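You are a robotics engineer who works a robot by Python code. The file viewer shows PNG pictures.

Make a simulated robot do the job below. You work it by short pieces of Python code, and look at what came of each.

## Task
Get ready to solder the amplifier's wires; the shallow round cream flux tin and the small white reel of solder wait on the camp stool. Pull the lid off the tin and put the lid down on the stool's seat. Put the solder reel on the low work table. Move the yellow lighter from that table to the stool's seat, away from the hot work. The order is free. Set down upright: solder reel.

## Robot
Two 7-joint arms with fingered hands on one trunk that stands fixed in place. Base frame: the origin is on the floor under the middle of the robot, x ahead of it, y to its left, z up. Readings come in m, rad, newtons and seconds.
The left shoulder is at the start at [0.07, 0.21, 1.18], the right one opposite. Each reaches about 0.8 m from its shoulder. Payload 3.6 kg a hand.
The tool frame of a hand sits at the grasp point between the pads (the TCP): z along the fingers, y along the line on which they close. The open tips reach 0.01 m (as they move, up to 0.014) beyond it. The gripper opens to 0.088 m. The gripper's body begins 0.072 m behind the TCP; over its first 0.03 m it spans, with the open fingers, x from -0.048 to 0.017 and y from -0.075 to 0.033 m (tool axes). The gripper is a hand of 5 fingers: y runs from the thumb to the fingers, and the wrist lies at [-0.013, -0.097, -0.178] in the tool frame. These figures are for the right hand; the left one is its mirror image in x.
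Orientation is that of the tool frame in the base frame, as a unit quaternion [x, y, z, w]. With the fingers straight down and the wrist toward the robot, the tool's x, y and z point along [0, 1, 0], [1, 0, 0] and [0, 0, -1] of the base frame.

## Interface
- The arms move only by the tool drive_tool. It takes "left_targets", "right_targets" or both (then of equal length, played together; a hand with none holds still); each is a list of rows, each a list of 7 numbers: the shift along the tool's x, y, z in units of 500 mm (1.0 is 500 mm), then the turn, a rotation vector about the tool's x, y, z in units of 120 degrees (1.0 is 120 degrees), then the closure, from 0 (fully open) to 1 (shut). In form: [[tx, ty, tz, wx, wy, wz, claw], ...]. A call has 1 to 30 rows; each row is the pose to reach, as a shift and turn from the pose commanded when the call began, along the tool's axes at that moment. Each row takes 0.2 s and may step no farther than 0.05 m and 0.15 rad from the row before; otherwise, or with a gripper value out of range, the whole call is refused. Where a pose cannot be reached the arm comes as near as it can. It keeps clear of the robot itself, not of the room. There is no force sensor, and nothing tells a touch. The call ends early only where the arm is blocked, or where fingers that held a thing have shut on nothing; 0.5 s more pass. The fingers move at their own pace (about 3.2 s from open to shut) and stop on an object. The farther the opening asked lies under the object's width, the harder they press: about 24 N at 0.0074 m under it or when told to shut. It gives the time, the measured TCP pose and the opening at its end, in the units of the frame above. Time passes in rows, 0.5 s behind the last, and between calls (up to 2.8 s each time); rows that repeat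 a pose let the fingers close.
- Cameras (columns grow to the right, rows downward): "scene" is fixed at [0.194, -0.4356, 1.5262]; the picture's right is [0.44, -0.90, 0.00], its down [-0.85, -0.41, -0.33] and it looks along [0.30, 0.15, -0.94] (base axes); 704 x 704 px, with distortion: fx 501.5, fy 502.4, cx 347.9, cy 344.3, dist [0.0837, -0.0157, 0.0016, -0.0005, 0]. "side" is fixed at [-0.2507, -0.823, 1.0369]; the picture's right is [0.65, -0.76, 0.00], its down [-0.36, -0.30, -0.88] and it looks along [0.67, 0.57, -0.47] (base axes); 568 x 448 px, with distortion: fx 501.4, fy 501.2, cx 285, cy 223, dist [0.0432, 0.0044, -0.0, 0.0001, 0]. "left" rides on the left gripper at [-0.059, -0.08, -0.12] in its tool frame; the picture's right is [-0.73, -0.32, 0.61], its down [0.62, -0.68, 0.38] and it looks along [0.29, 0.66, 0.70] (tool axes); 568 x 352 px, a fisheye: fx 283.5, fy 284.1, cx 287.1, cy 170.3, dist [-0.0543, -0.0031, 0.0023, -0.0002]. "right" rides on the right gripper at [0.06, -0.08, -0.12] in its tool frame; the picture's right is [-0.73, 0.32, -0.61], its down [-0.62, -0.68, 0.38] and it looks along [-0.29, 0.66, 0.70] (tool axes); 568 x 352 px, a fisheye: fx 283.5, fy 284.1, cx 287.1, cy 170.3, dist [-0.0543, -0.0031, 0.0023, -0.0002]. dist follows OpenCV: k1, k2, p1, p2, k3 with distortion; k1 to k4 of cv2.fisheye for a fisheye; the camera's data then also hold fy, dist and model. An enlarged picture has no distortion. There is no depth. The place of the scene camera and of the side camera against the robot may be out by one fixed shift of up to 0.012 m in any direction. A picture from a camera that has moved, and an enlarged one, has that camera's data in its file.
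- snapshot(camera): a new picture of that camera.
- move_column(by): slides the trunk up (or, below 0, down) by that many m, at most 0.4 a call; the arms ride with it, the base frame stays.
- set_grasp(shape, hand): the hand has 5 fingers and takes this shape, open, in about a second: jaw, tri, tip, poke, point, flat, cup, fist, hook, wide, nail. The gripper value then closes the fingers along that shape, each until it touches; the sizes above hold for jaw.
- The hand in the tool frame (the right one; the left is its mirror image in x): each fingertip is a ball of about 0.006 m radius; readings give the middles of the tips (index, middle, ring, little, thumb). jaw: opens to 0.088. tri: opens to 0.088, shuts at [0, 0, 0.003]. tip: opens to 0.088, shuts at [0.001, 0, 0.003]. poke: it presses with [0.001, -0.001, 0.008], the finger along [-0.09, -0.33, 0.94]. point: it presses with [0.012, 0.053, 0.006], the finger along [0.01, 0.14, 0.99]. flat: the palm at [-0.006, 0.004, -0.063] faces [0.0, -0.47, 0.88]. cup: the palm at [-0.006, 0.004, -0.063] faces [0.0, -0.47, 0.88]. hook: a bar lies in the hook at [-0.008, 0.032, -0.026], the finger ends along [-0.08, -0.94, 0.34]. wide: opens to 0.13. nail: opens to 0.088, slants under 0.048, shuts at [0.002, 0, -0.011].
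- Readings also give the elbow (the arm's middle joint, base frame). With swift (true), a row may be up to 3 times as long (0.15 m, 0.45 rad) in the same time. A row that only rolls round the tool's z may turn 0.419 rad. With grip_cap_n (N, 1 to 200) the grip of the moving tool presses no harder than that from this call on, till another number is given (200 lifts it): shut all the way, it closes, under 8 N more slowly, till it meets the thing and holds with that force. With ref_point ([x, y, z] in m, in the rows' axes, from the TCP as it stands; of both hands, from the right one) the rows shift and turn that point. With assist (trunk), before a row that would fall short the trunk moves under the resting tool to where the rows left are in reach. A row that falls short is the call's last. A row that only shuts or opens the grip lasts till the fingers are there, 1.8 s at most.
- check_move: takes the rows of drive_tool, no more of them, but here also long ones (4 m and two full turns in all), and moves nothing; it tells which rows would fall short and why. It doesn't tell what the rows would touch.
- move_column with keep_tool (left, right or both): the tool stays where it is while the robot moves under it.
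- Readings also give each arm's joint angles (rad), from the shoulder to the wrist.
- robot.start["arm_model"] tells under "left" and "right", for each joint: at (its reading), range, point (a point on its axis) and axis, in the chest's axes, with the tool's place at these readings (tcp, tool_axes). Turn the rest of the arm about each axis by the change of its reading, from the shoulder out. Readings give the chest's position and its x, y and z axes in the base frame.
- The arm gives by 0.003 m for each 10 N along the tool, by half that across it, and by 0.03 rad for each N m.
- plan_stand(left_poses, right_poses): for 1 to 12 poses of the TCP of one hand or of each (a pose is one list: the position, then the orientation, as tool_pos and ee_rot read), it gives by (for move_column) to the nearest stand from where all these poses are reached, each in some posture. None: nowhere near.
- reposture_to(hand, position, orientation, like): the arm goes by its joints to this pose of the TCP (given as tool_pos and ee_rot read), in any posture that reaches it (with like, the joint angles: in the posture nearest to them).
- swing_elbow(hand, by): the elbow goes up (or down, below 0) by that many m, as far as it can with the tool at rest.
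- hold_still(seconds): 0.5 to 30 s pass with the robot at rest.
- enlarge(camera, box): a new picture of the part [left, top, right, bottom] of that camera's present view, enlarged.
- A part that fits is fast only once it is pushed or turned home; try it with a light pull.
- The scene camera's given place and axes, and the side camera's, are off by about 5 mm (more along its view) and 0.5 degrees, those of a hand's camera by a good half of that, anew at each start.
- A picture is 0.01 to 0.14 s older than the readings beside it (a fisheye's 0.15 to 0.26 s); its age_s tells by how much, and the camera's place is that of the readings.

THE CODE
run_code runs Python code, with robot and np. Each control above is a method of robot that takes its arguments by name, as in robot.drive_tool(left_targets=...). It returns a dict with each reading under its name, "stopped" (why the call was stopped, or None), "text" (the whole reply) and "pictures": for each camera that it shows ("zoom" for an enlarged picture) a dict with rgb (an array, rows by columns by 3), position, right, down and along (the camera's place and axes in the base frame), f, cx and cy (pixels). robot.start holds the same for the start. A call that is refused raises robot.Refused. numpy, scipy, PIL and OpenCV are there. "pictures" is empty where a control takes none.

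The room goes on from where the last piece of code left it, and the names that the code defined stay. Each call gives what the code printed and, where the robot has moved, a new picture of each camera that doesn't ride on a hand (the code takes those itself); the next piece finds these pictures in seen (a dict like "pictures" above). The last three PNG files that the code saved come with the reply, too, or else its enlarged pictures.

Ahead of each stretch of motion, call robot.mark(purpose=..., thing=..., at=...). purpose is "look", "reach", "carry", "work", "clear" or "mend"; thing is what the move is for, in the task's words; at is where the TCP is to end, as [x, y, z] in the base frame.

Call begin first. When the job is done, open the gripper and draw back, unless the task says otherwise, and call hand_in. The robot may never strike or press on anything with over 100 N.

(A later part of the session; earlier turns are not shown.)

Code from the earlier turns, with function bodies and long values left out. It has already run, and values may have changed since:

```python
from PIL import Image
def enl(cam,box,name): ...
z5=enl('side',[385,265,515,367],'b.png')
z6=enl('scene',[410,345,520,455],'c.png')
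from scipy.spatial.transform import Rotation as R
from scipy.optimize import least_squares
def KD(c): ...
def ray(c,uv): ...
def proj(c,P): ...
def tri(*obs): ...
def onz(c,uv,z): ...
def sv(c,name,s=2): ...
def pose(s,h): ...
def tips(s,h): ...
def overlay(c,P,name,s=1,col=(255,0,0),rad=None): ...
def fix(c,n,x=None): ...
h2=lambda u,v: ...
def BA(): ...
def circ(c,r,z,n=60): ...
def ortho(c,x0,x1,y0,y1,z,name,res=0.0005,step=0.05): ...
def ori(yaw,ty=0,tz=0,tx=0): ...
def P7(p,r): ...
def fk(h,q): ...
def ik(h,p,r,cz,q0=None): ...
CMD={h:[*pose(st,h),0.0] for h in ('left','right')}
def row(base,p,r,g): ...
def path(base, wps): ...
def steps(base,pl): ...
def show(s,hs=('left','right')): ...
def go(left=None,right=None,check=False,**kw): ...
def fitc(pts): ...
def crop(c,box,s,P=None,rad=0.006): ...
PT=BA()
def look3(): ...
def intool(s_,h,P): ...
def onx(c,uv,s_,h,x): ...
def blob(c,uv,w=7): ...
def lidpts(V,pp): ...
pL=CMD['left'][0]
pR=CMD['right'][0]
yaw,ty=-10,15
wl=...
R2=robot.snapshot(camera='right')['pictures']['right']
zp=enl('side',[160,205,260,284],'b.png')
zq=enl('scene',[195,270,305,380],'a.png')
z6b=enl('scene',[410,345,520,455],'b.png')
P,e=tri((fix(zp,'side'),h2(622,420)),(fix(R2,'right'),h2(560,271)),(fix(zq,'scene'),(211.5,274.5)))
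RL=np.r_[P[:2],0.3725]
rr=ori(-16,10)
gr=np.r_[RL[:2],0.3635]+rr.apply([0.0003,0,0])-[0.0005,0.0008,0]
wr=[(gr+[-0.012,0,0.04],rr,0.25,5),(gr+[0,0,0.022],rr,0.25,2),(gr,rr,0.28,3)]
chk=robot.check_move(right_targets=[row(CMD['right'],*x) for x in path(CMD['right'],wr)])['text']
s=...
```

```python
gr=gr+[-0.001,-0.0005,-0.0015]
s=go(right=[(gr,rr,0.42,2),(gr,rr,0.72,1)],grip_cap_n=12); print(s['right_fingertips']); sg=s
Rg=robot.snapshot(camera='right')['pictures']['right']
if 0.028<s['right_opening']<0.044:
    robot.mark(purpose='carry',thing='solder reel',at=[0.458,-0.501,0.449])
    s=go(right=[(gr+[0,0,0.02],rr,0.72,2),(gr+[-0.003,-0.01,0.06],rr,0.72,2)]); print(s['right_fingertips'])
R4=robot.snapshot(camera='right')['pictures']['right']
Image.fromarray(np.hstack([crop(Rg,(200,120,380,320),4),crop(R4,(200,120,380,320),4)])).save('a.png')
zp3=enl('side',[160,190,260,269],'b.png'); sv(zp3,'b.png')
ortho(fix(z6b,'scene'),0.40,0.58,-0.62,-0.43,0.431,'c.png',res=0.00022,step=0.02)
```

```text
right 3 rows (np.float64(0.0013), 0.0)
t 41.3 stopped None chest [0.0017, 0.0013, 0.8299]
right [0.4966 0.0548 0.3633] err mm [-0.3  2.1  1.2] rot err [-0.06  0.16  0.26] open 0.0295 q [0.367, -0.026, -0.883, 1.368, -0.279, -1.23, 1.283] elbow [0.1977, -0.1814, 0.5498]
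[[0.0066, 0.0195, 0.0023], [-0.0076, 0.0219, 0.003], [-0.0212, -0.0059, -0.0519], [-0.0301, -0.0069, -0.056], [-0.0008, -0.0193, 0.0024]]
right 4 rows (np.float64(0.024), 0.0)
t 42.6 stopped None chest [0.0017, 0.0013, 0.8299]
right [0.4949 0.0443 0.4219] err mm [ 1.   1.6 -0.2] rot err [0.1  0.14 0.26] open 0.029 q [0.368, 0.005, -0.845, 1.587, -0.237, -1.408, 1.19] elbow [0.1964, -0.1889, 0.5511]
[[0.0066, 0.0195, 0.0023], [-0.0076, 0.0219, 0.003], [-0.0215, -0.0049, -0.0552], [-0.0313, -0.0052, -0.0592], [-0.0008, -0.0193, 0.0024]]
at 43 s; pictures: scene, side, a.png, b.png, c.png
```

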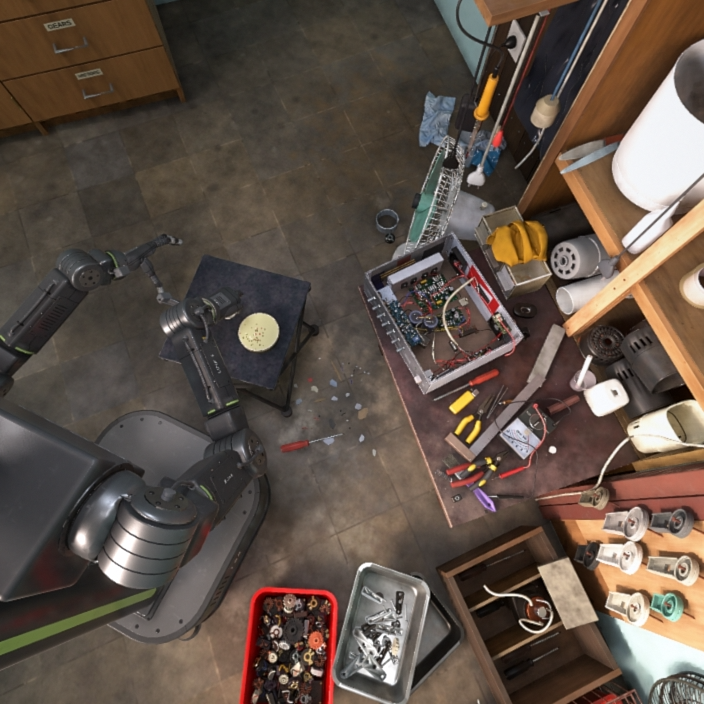

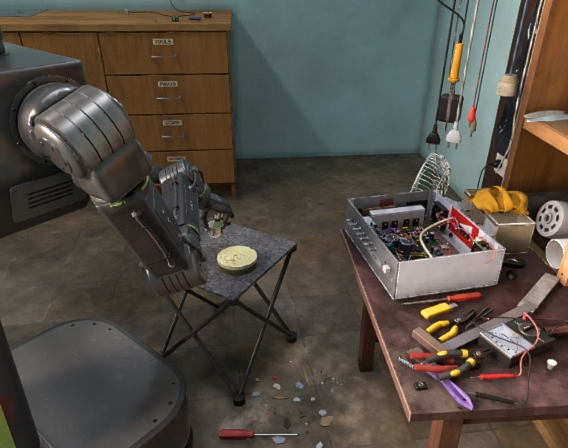

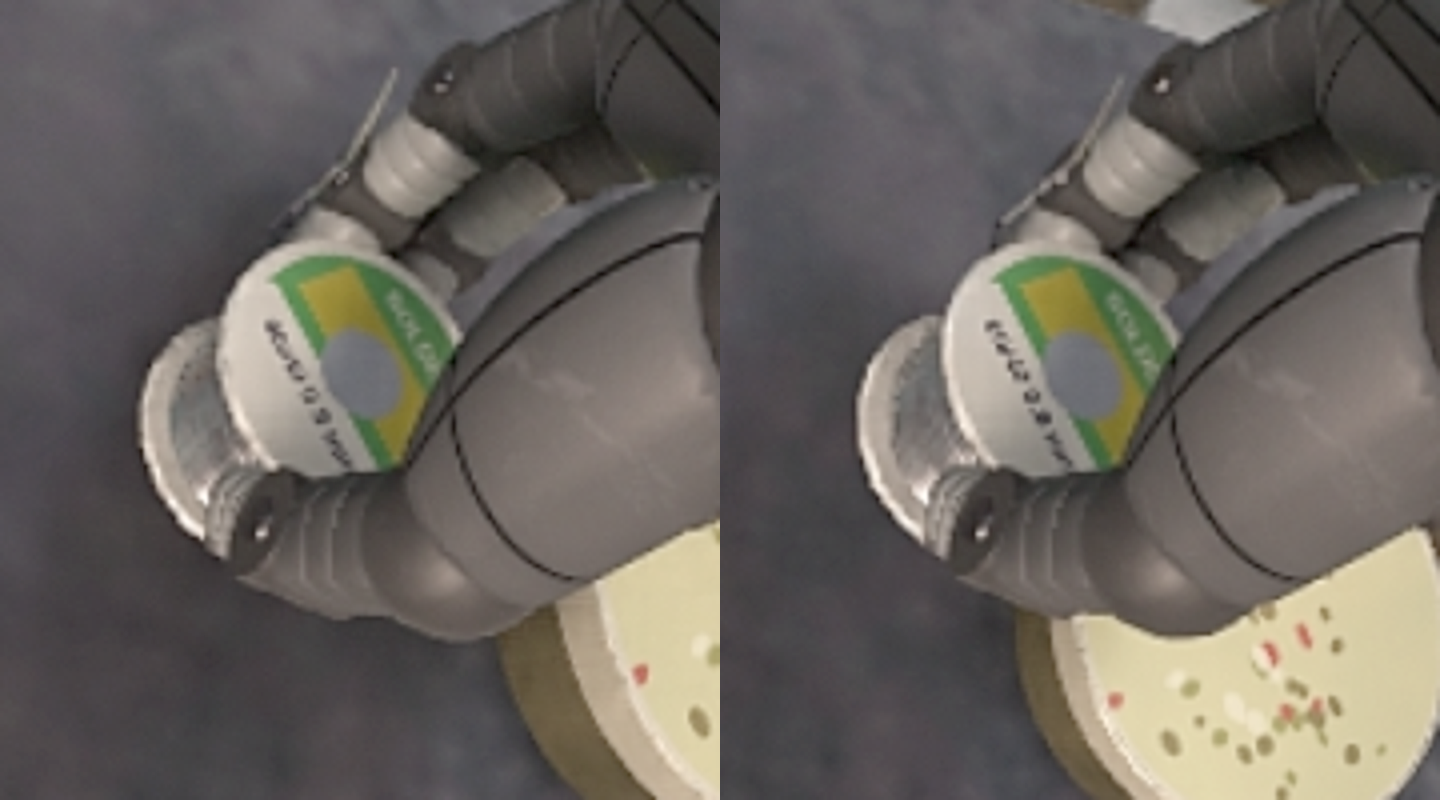

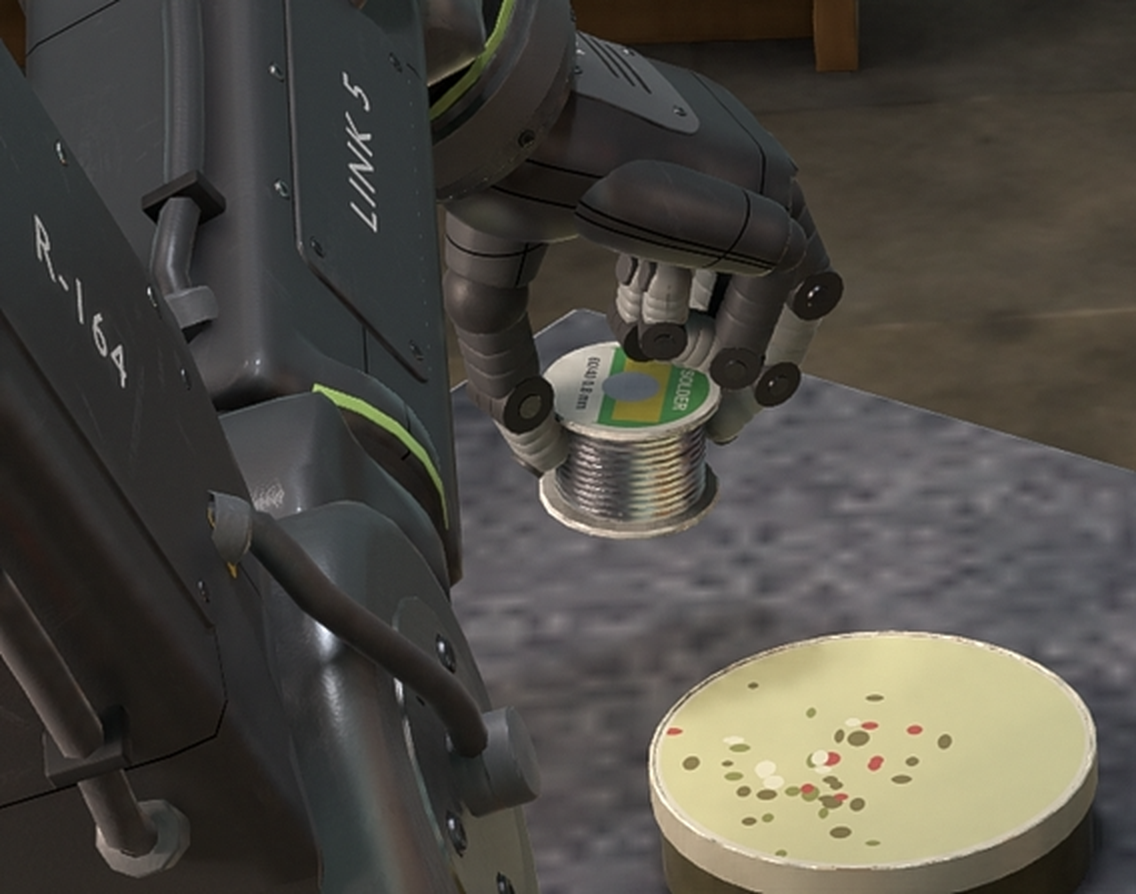

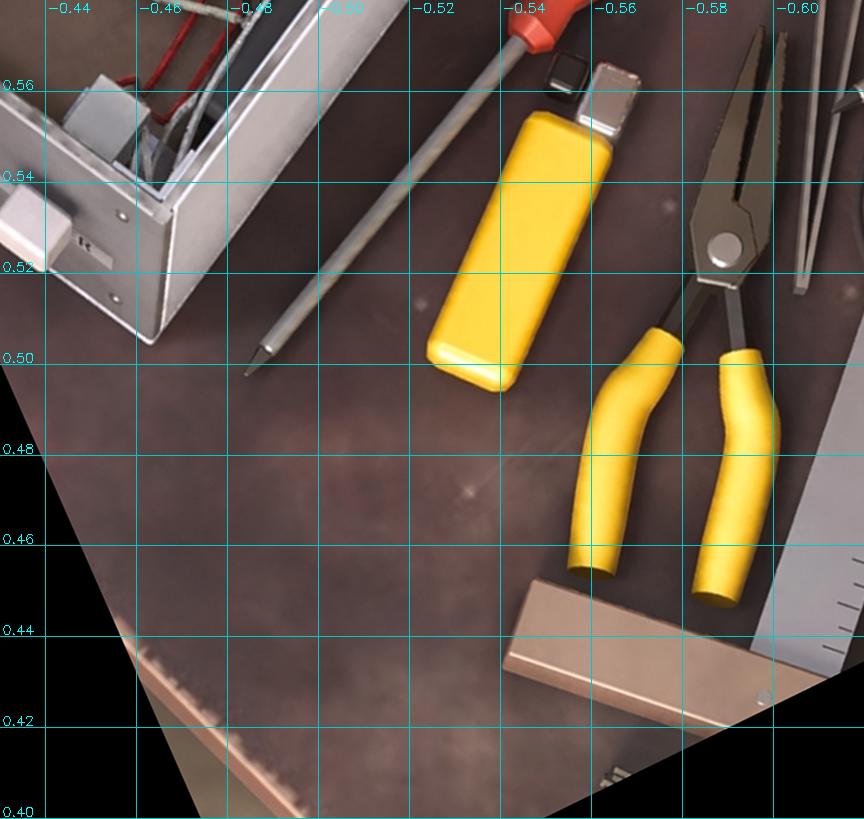

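```python
rt=ori(10,10); pt=np.array([0.4575,-0.5035,0.449])
wr=[(np.array([0.465,-0.10,0.455]),ori(-2,10),0.72,4),(np.array([0.435,-0.35,0.495]),ori(6,10),0.72,6),(np.array([0.45,-0.485,0.488]),rt,0.72,4),(pt+[0,0,0.012],rt,0.72,3)]
def run(left=None,right=None,**kw):
    args={h+'_targets':[row(CMD[h],*x) for x in path(CMD[h],w)] for h,w in (('left',left),('right',right)) if w}
    chk=robot.check_move(**args)['text']
    if not chk.startswith('every'): raise RuntimeError(chk)
    return go(left=left,right=right,**kw)
s=run(right=wr); s13=s
R5=robot.snapshot(camera='right')['pictures']['right']; sv(R5,'a.png')
zs1=enl('side',[365,265,475,352],'b.png'); overlay(fix(zs1,'side'),tips(s,'right')[[0,1,4]],'b.png',2,rad=0.006)
```

```text
right 17 rows (np.float64(0.0449), 0.061)
t 46.8 stopped None chest [0.0014, -0.002, 0.8302]
right [ 0.4582 -0.504   0.464 ] err mm [ 0.7 -0.5  3. ] rot err [-0.08  0.11 -0.22] open 0.0289 q [-0.04, 1.194, -0.126, 1.368, 1.684, -0.805, -0.489] elbow [0.094, -0.494, 0.7124]
at 47 s; pictures: scene, side, a.png, b.png
```

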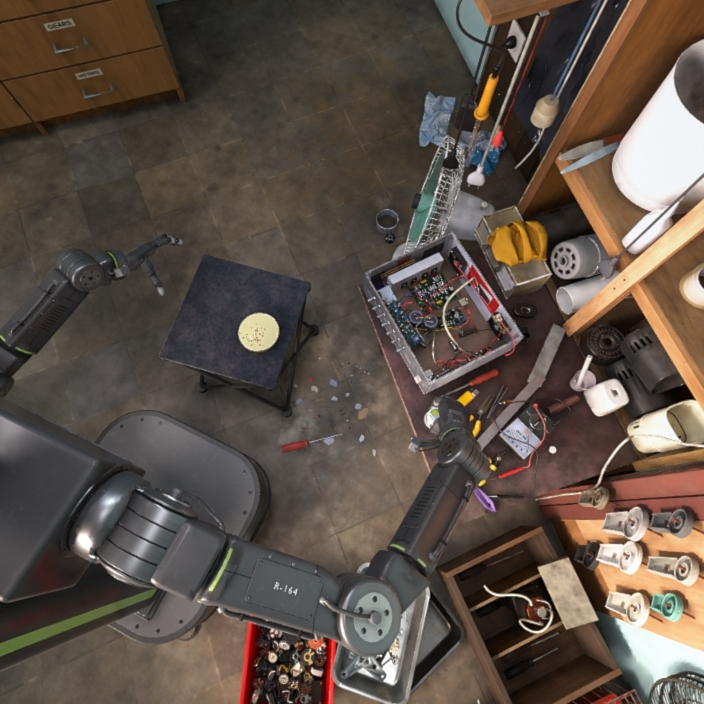

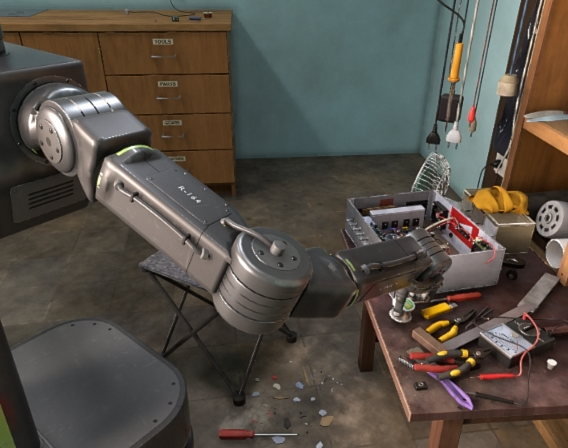

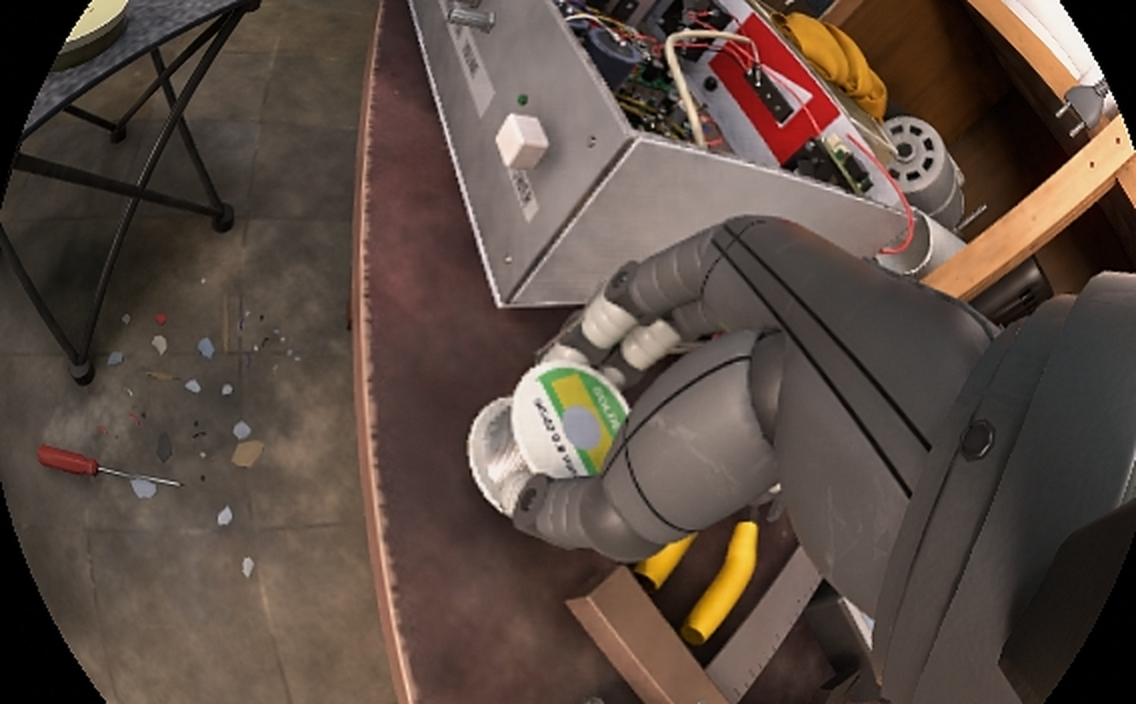

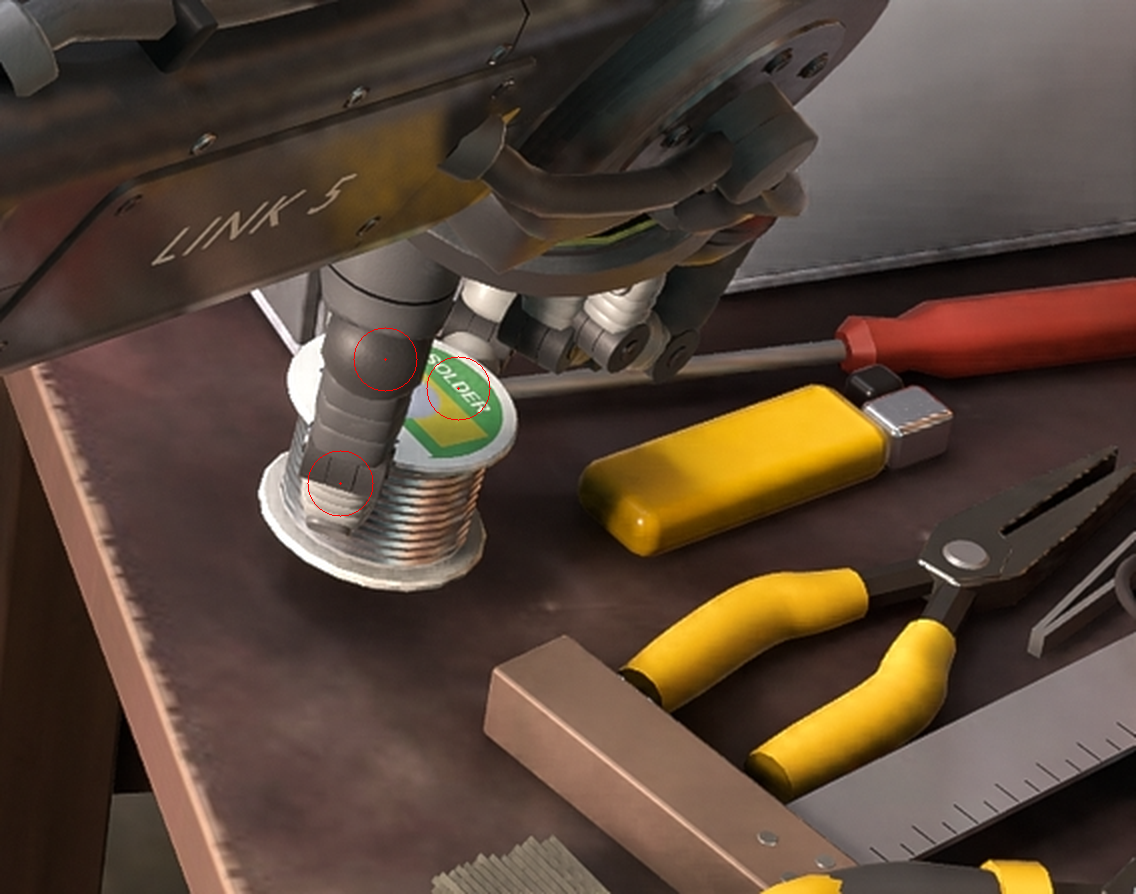

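```python
cR=fix(R5,'right'); c6=fix(z6,'scene'); c5=fix(z5,'side'); cs=fix(zs1,'side')
print('amp',tri((c6,(94,316)),(c5,(39,152)),(cR,h2(499,306))))
print('screw',tri((c6,(83,283)),(c5,(31,110)),(cR,h2(508,259))))
print('sq top',tri((c6,(262,560)),(cs,h2(565,636)),(cR,h2(621,567))))
print('sq bottom',tri((c6,(222,602)),(cs,h2(484,731)),(cR,h2(567,602))))
# fit reel pose from the outlines of both flanges
top=[(cs,h2(*u_)) for u_ in [(287,380),(300,350),(303,415),(430,462),(480,453),(515,418),(490,365),(445,342)]]+[(cR,h2(*u_)) for u_ in [(514,405),(530,372),(560,361),(600,372),(627,402),(522,445)]]
bot=[(cs,h2(*u_)) for u_ in [(260,500),(280,540),(340,579),(410,591),(465,575),(485,540)]]+[(cR,h2(*u_)) for u_ in [(468,445),(477,413),(500,398),(478,485),(500,510)]]
def reelres(x):
    r_=R.from_rotvec([x[3],x[4],0]); n=r_.apply([0,0,1]); out=[]
    for pts,h in ((top,0.028),(bot,0.0005)):
        c0=x[:3]+h*n
        for c,uv in pts:
            o,d=ray(c,uv); q=o+d*np.dot(c0-o,n)/np.dot(d,n); out.append(np.linalg.norm(q-c0)-0.0203)
    return out
f=least_squares(reelres,[0.458,-0.504,0.444,0,0]); print(f.x[:3],np.degrees(f.x[3:]),np.abs(f.fun).max())
```

```text
amp (array([ 0.5042, -0.4635,  0.4324]), [0.0003, 0.0004, 0.0005])
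screw (array([ 0.5084, -0.4553,  0.4495]), [0.0003, 0.0005, 0.0008])
sq top (array([ 0.4479, -0.5467,  0.4442]), [0.0013, 0.0004, 0.0016])
sq bottom (array([ 0.4321, -0.5415,  0.4309]), [0.0013, 0.0004, 0.0012])
[ 0.456  -0.5042  0.4438] [3.2544 3.1929] 0.001152106223193474
at 47 s; pictures: none, as the robot has not moved
```

```python
rt2=R.from_rotvec(np.radians([-2.8,-2.8,0]))*rt
pt2=CMD['right'][0]+[0,0,-0.012]
robot.mark(purpose='carry',thing='solder reel',at=[float(v) for v in pt2])
s=run(right=[(pt2+[0,0,0.003],rt2,0.72,2),(pt2,rt2,0.72,2)])
zs2=enl('side',[365,265,475,352],'a.png'); sv(zs2,'a.png')
robot.mark(purpose='clear',thing='solder reel',at=[0.48,-0.535,0.53])
s=go(right=[(pt2,rt2,0.40,1)])
zs3=enl('side',[365,265,475,352],'b.png'); sv(zs3,'b.png')
R6=robot.snapshot(camera='right')['pictures']['right']; sv(R6,'c.png')
```

```text
right 4 rows (np.float64(0.0054), 0.035)
t 47.9 stopped None chest [0.0013, -0.0019, 0.8303]
right [ 0.4588 -0.504   0.4501] err mm [ 1.3 -0.5  1.1] rot err [ 0.2   0.07 -0.11] open 0.0289 q [-0.094, 1.178, -0.11, 1.395, 1.649, -0.714, -0.506] elbow [0.0873, -0.4925, 0.7081]
right 1 rows (np.float64(0.0), 0.0)
t 49.7 stopped None chest [0.0013, -0.0019, 0.8302]
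right [ 0.4588 -0.504   0.4501] err mm [ 1.3 -0.5  1.1] rot err [ 0.12  0.14 -0.11] open 0.0526 q [-0.094, 1.178, -0.11, 1.395, 1.648, -0.714, -0.506] elbow [0.0868, -0.4926, 0.7088]
at 50 s; pictures: scene, side, a.png, b.png, c.png
```

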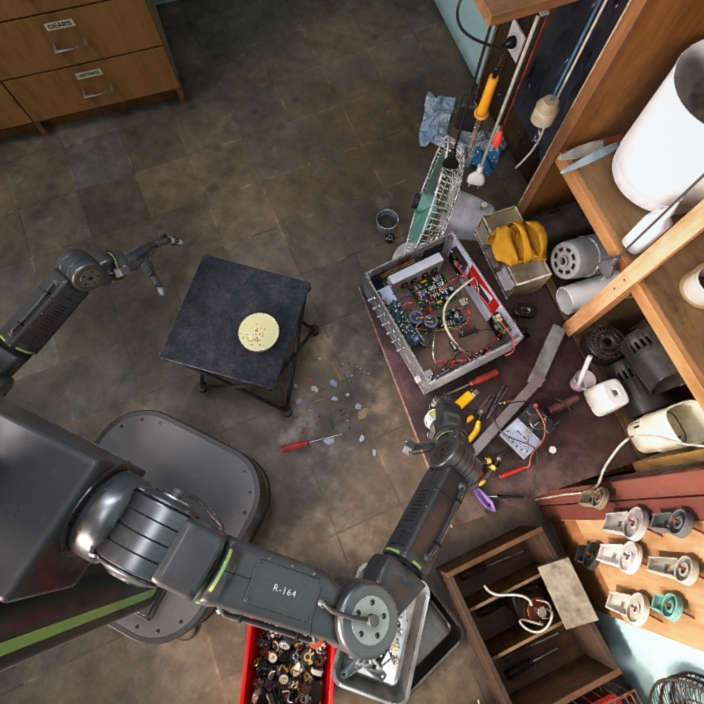

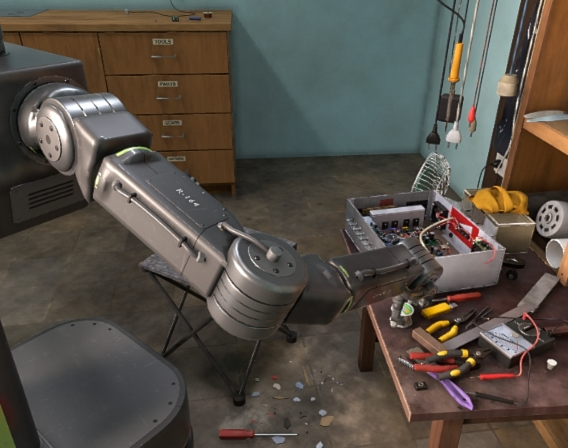

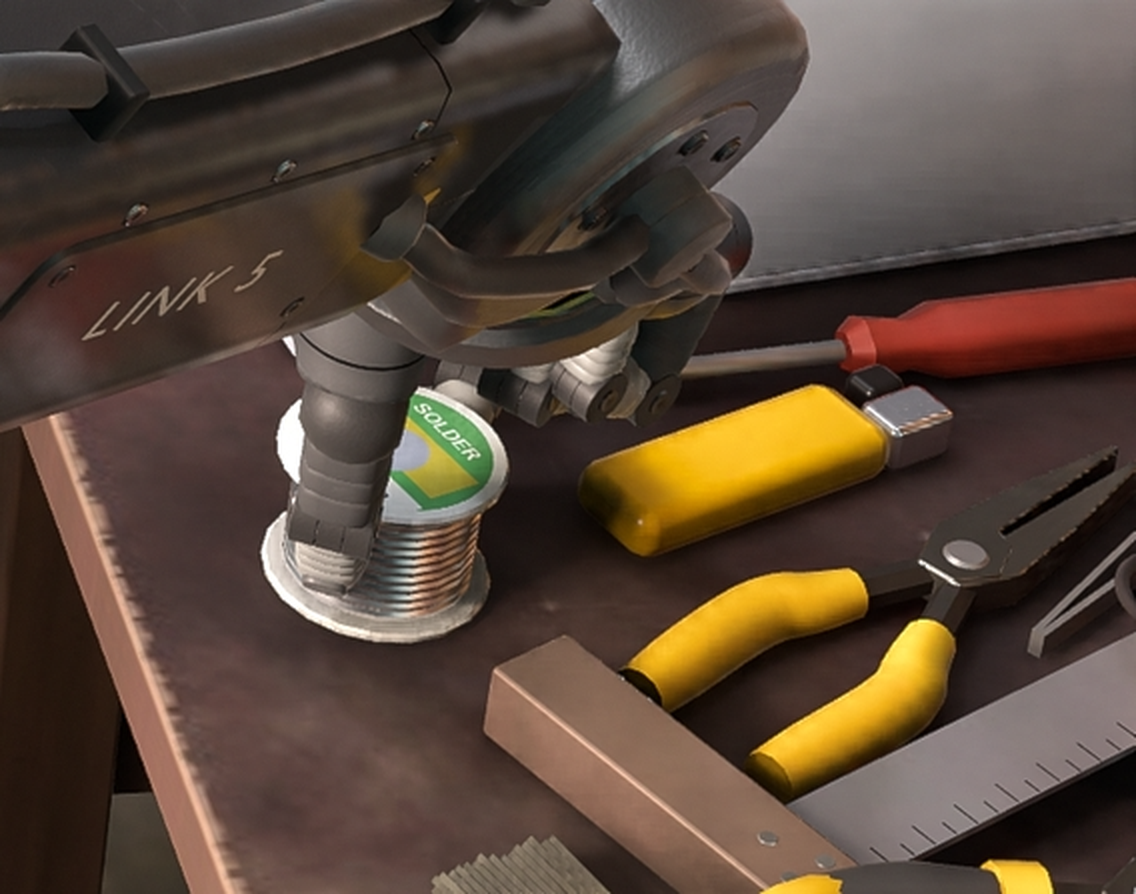

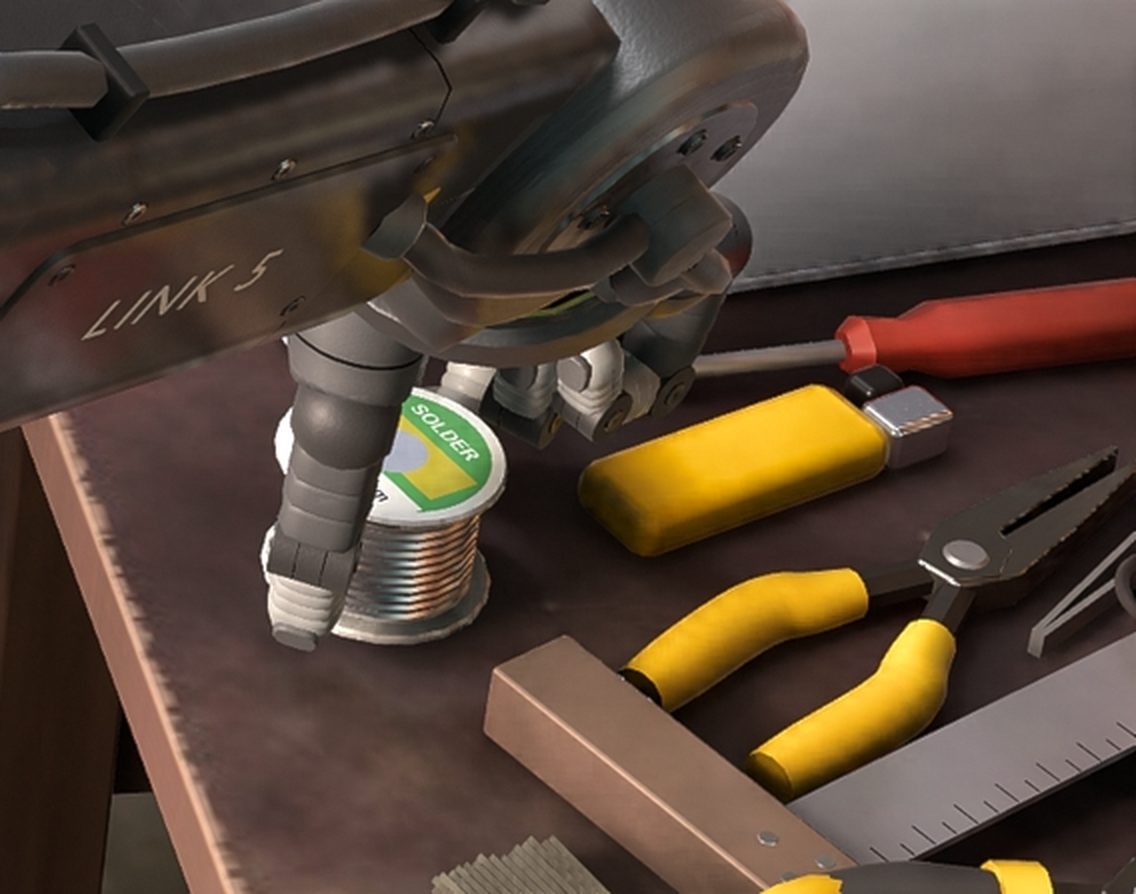

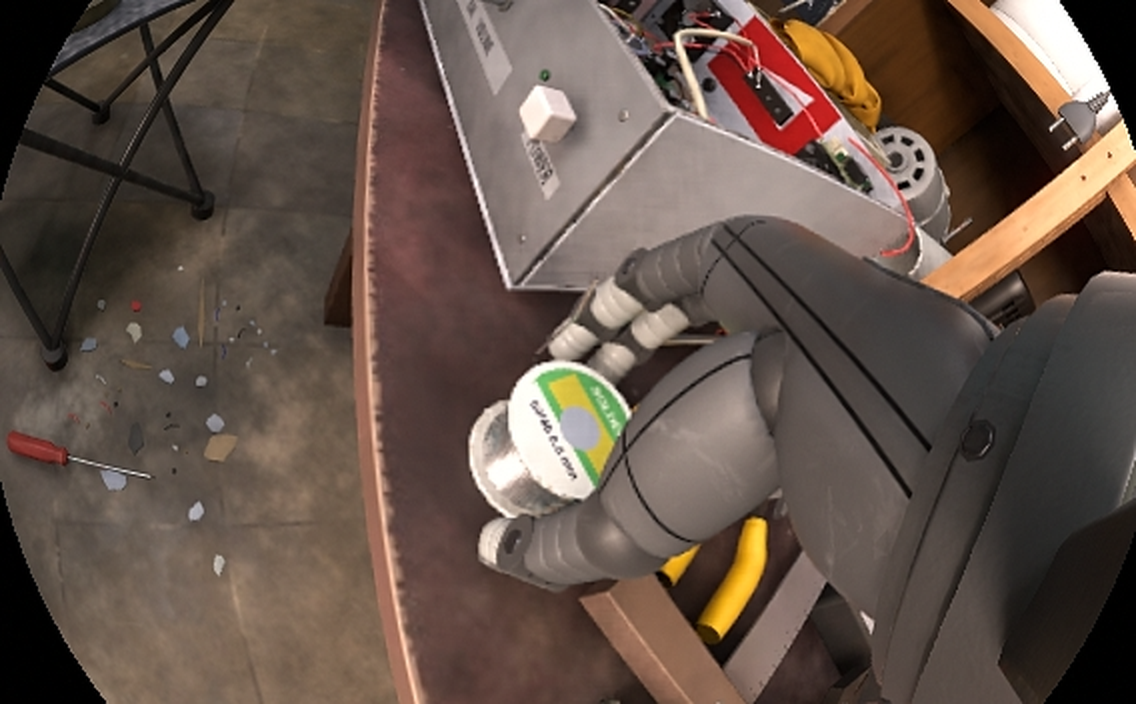

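```python
rg=ori(66.2,-25); LG=np.array([0.5195,-0.5427,0.4395])
robot.mark(purpose='reach',thing='yellow lighter',at=[float(v) for v in LG])
s=run(right=[(pt2+[0,-0.002,0.03],rt2,0.38,3),(np.array([0.485,-0.54,0.52]),ori(58,-21),0.3,9)])
s=robot.set_grasp(shape='tip',hand='right'); CMD['right'][2]=0.0
s=run(right=[(np.array([0.503,-0.542,0.505]),rg,0.40,6),(LG+[-0.003,0.001,0.026],rg,0.66,5)]); s14=s
print(s['right_fingertips'],tips(s,'right'))
def lookL(s):
    a_=enl('right',[190,110,390,330],'a.png'); overlay(fix(a_,'right'),tips(s,'right')[[0,4]],'a.png',2,rad=0.006)
    b_=enl('side',[375,255,485,342],'b.png'); overlay(fix(b_,'side'),tips(s,'right')[[0,4]],'b.png',2,rad=0.006)
    c_=enl('scene',[410,345,520,455],'c.png'); return a_,b_,c_
W1=lookL(s)
```

```text
right 12 rows (np.float64(0.0113), 0.106)
t 52.6 stopped None chest [0.0014, -0.002, 0.8302]
right [ 0.4853 -0.5392  0.5222] err mm [0.3 0.8 2.2] rot err [-0.14 -0.04  0.23] open 0.0604 q [0.129, 1.173, -0.049, 1.271, 1.759, -1.073, -1.562] elbow [0.1145, -0.4925, 0.7151]
right 11 rows (np.float64(0.0104), 0.027)
t 56.3 stopped None chest [0.0015, -0.0019, 0.8303]
right [ 0.517  -0.5424  0.4679] err mm [ 0.5 -0.7  2.4] rot err [-0.1  -0.13  0.13] open 0.0291 q [0.412, 0.976, -0.175, 0.93, 1.689, -1.162, -1.932] elbow [0.1658, -0.4641, 0.6824]
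[[0.0008, 0.0178, 0.0032], [-0.0071, -0.0019, -0.0402], [-0.0206, -0.0068, -0.0455], [-0.0296, -0.0072, -0.0527], [0.0, -0.0223, 0.0031]] [[ 0.5247 -0.5264  0.4647]
 [ 0.5065 -0.5398  0.5073]
 [ 0.5136 -0.5483  0.5178]
 [ 0.5181 -0.5507  0.5282]
 [ 0.5093 -0.5634  0.4651]]
at 56 s; pictures: scene, side, a.png, b.png, c.png
```

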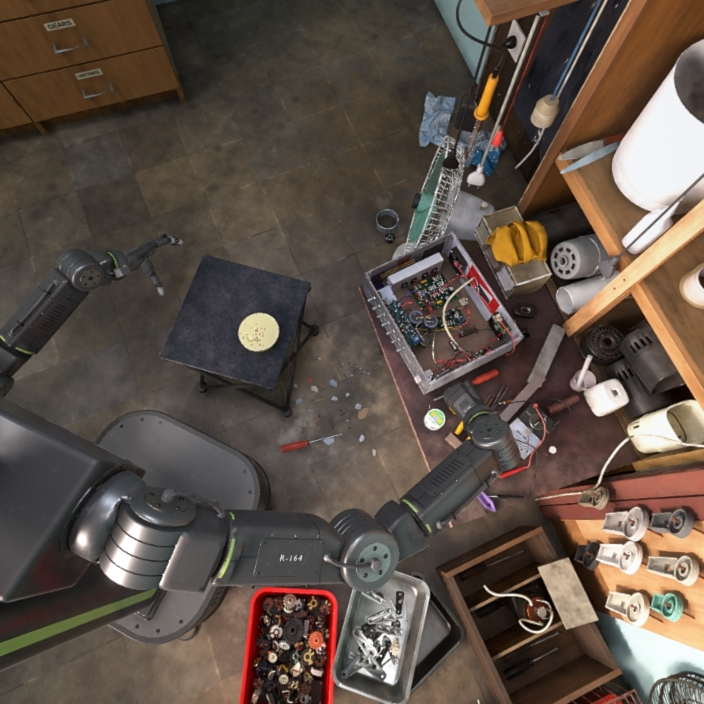

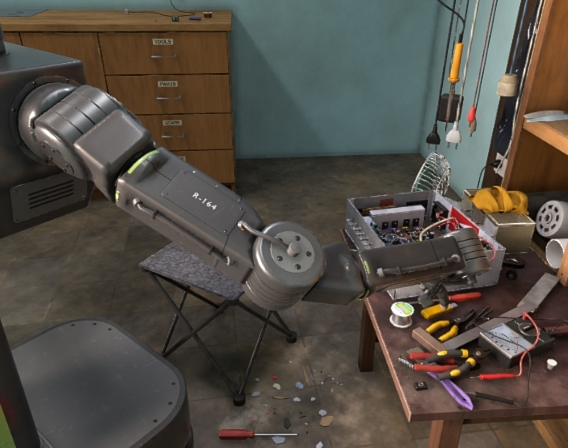

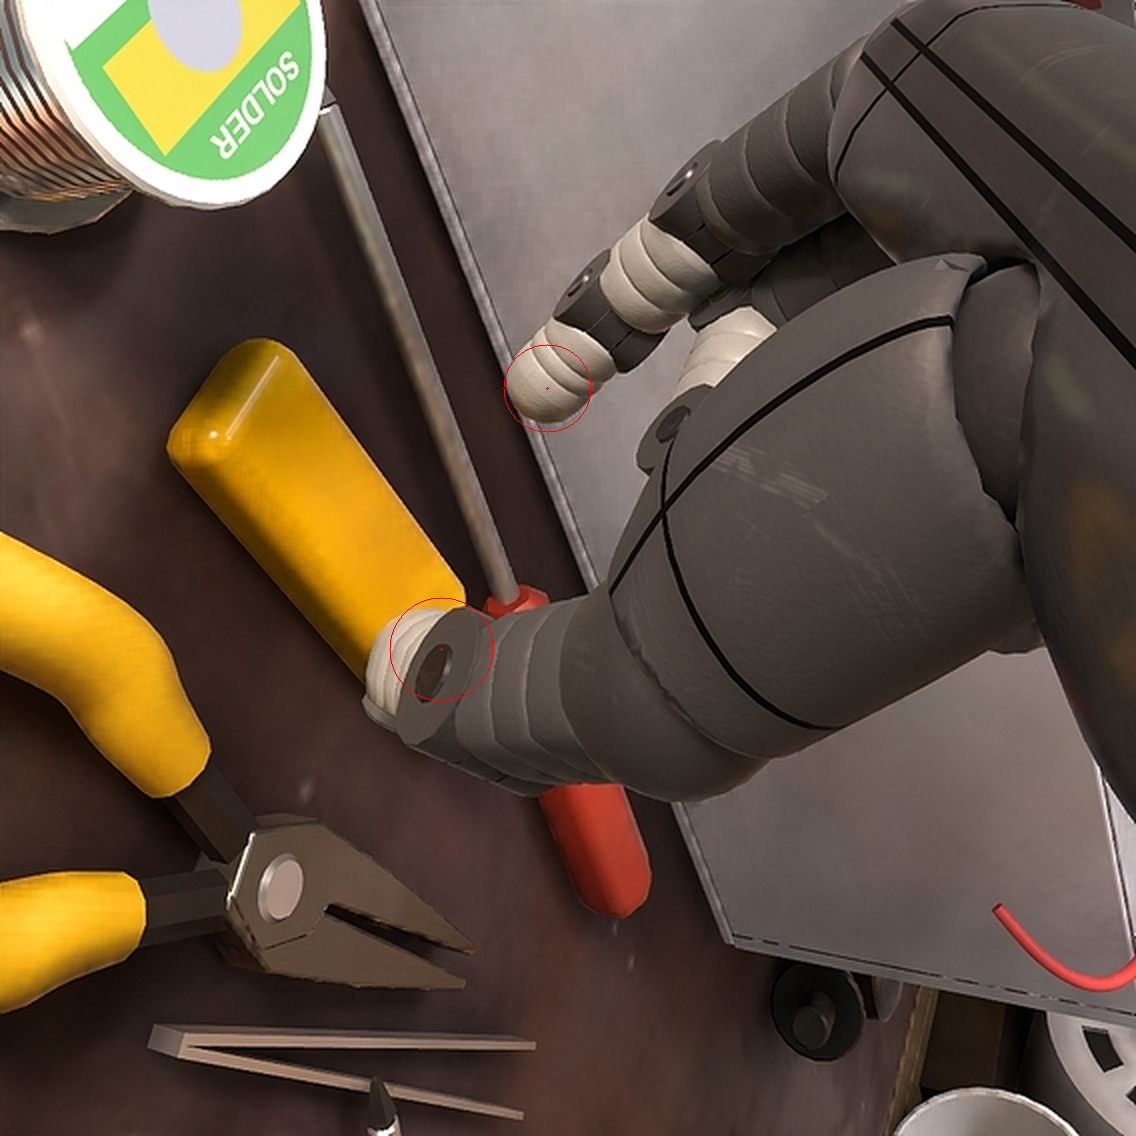

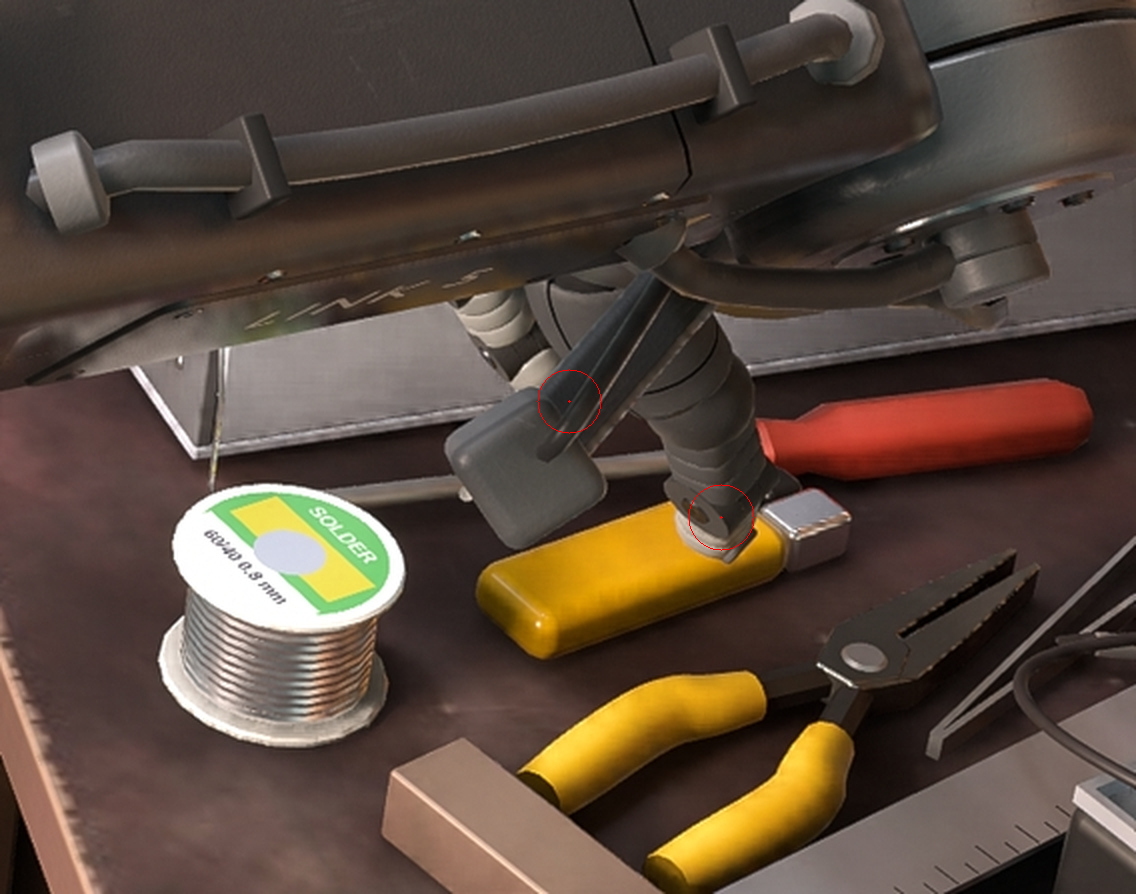

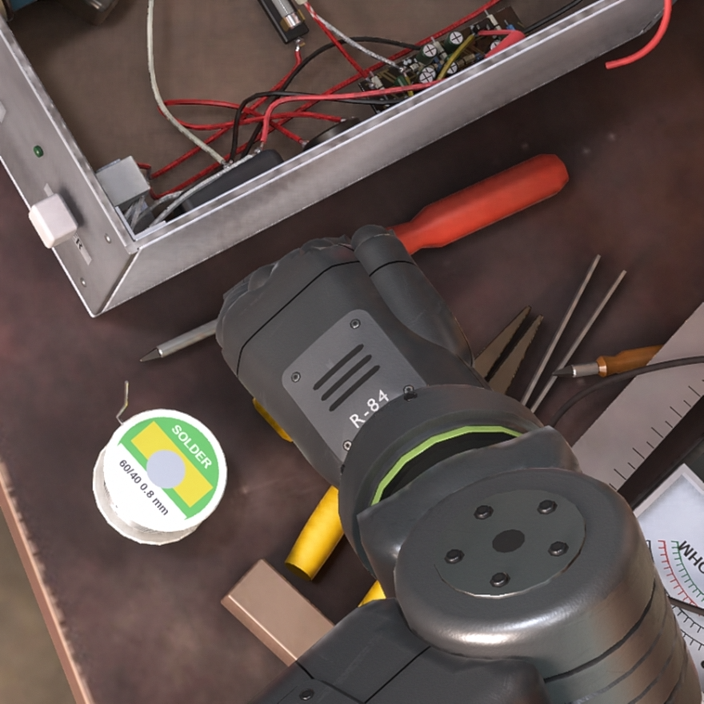

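```python
cR=fix(W1[0],'right')
print('pivot',tri((c6,(457,421)),(c5,(324,237)),(cR,h2(286,889))),onz(cR,h2(286,889),PT['piv'][2]),PT['piv'])
print('tw',onz(cR,h2(534,1045),PT['tw'][2]),PT['tw'])
t=tips(s14,'right')[[0,4]]; d=np.r_[LG[:2],0.438]-t.mean(0); print(d)
overlay(cR,np.r_[t+d,[[0.4971,-0.5325,0.441],[0.5471,-0.5545,0.441]]],'a.png',2,rad=0.0065)
overlay(c6,t+d,'b.png',1.5,rad=0.0065)
```

```text
pivot (array([ 0.5229, -0.5898,  0.4382]), [0.0014, 0.0011, 0.0023]) [ 0.5234 -0.5922  0.4375] [ 0.5236 -0.5886  0.4375]
tw [ 0.6001 -0.6159  0.4332] [ 0.6009 -0.6124  0.4332]
[ 0.0025  0.0022 -0.0269]
at 56 s; pictures: a.png, b.png
```

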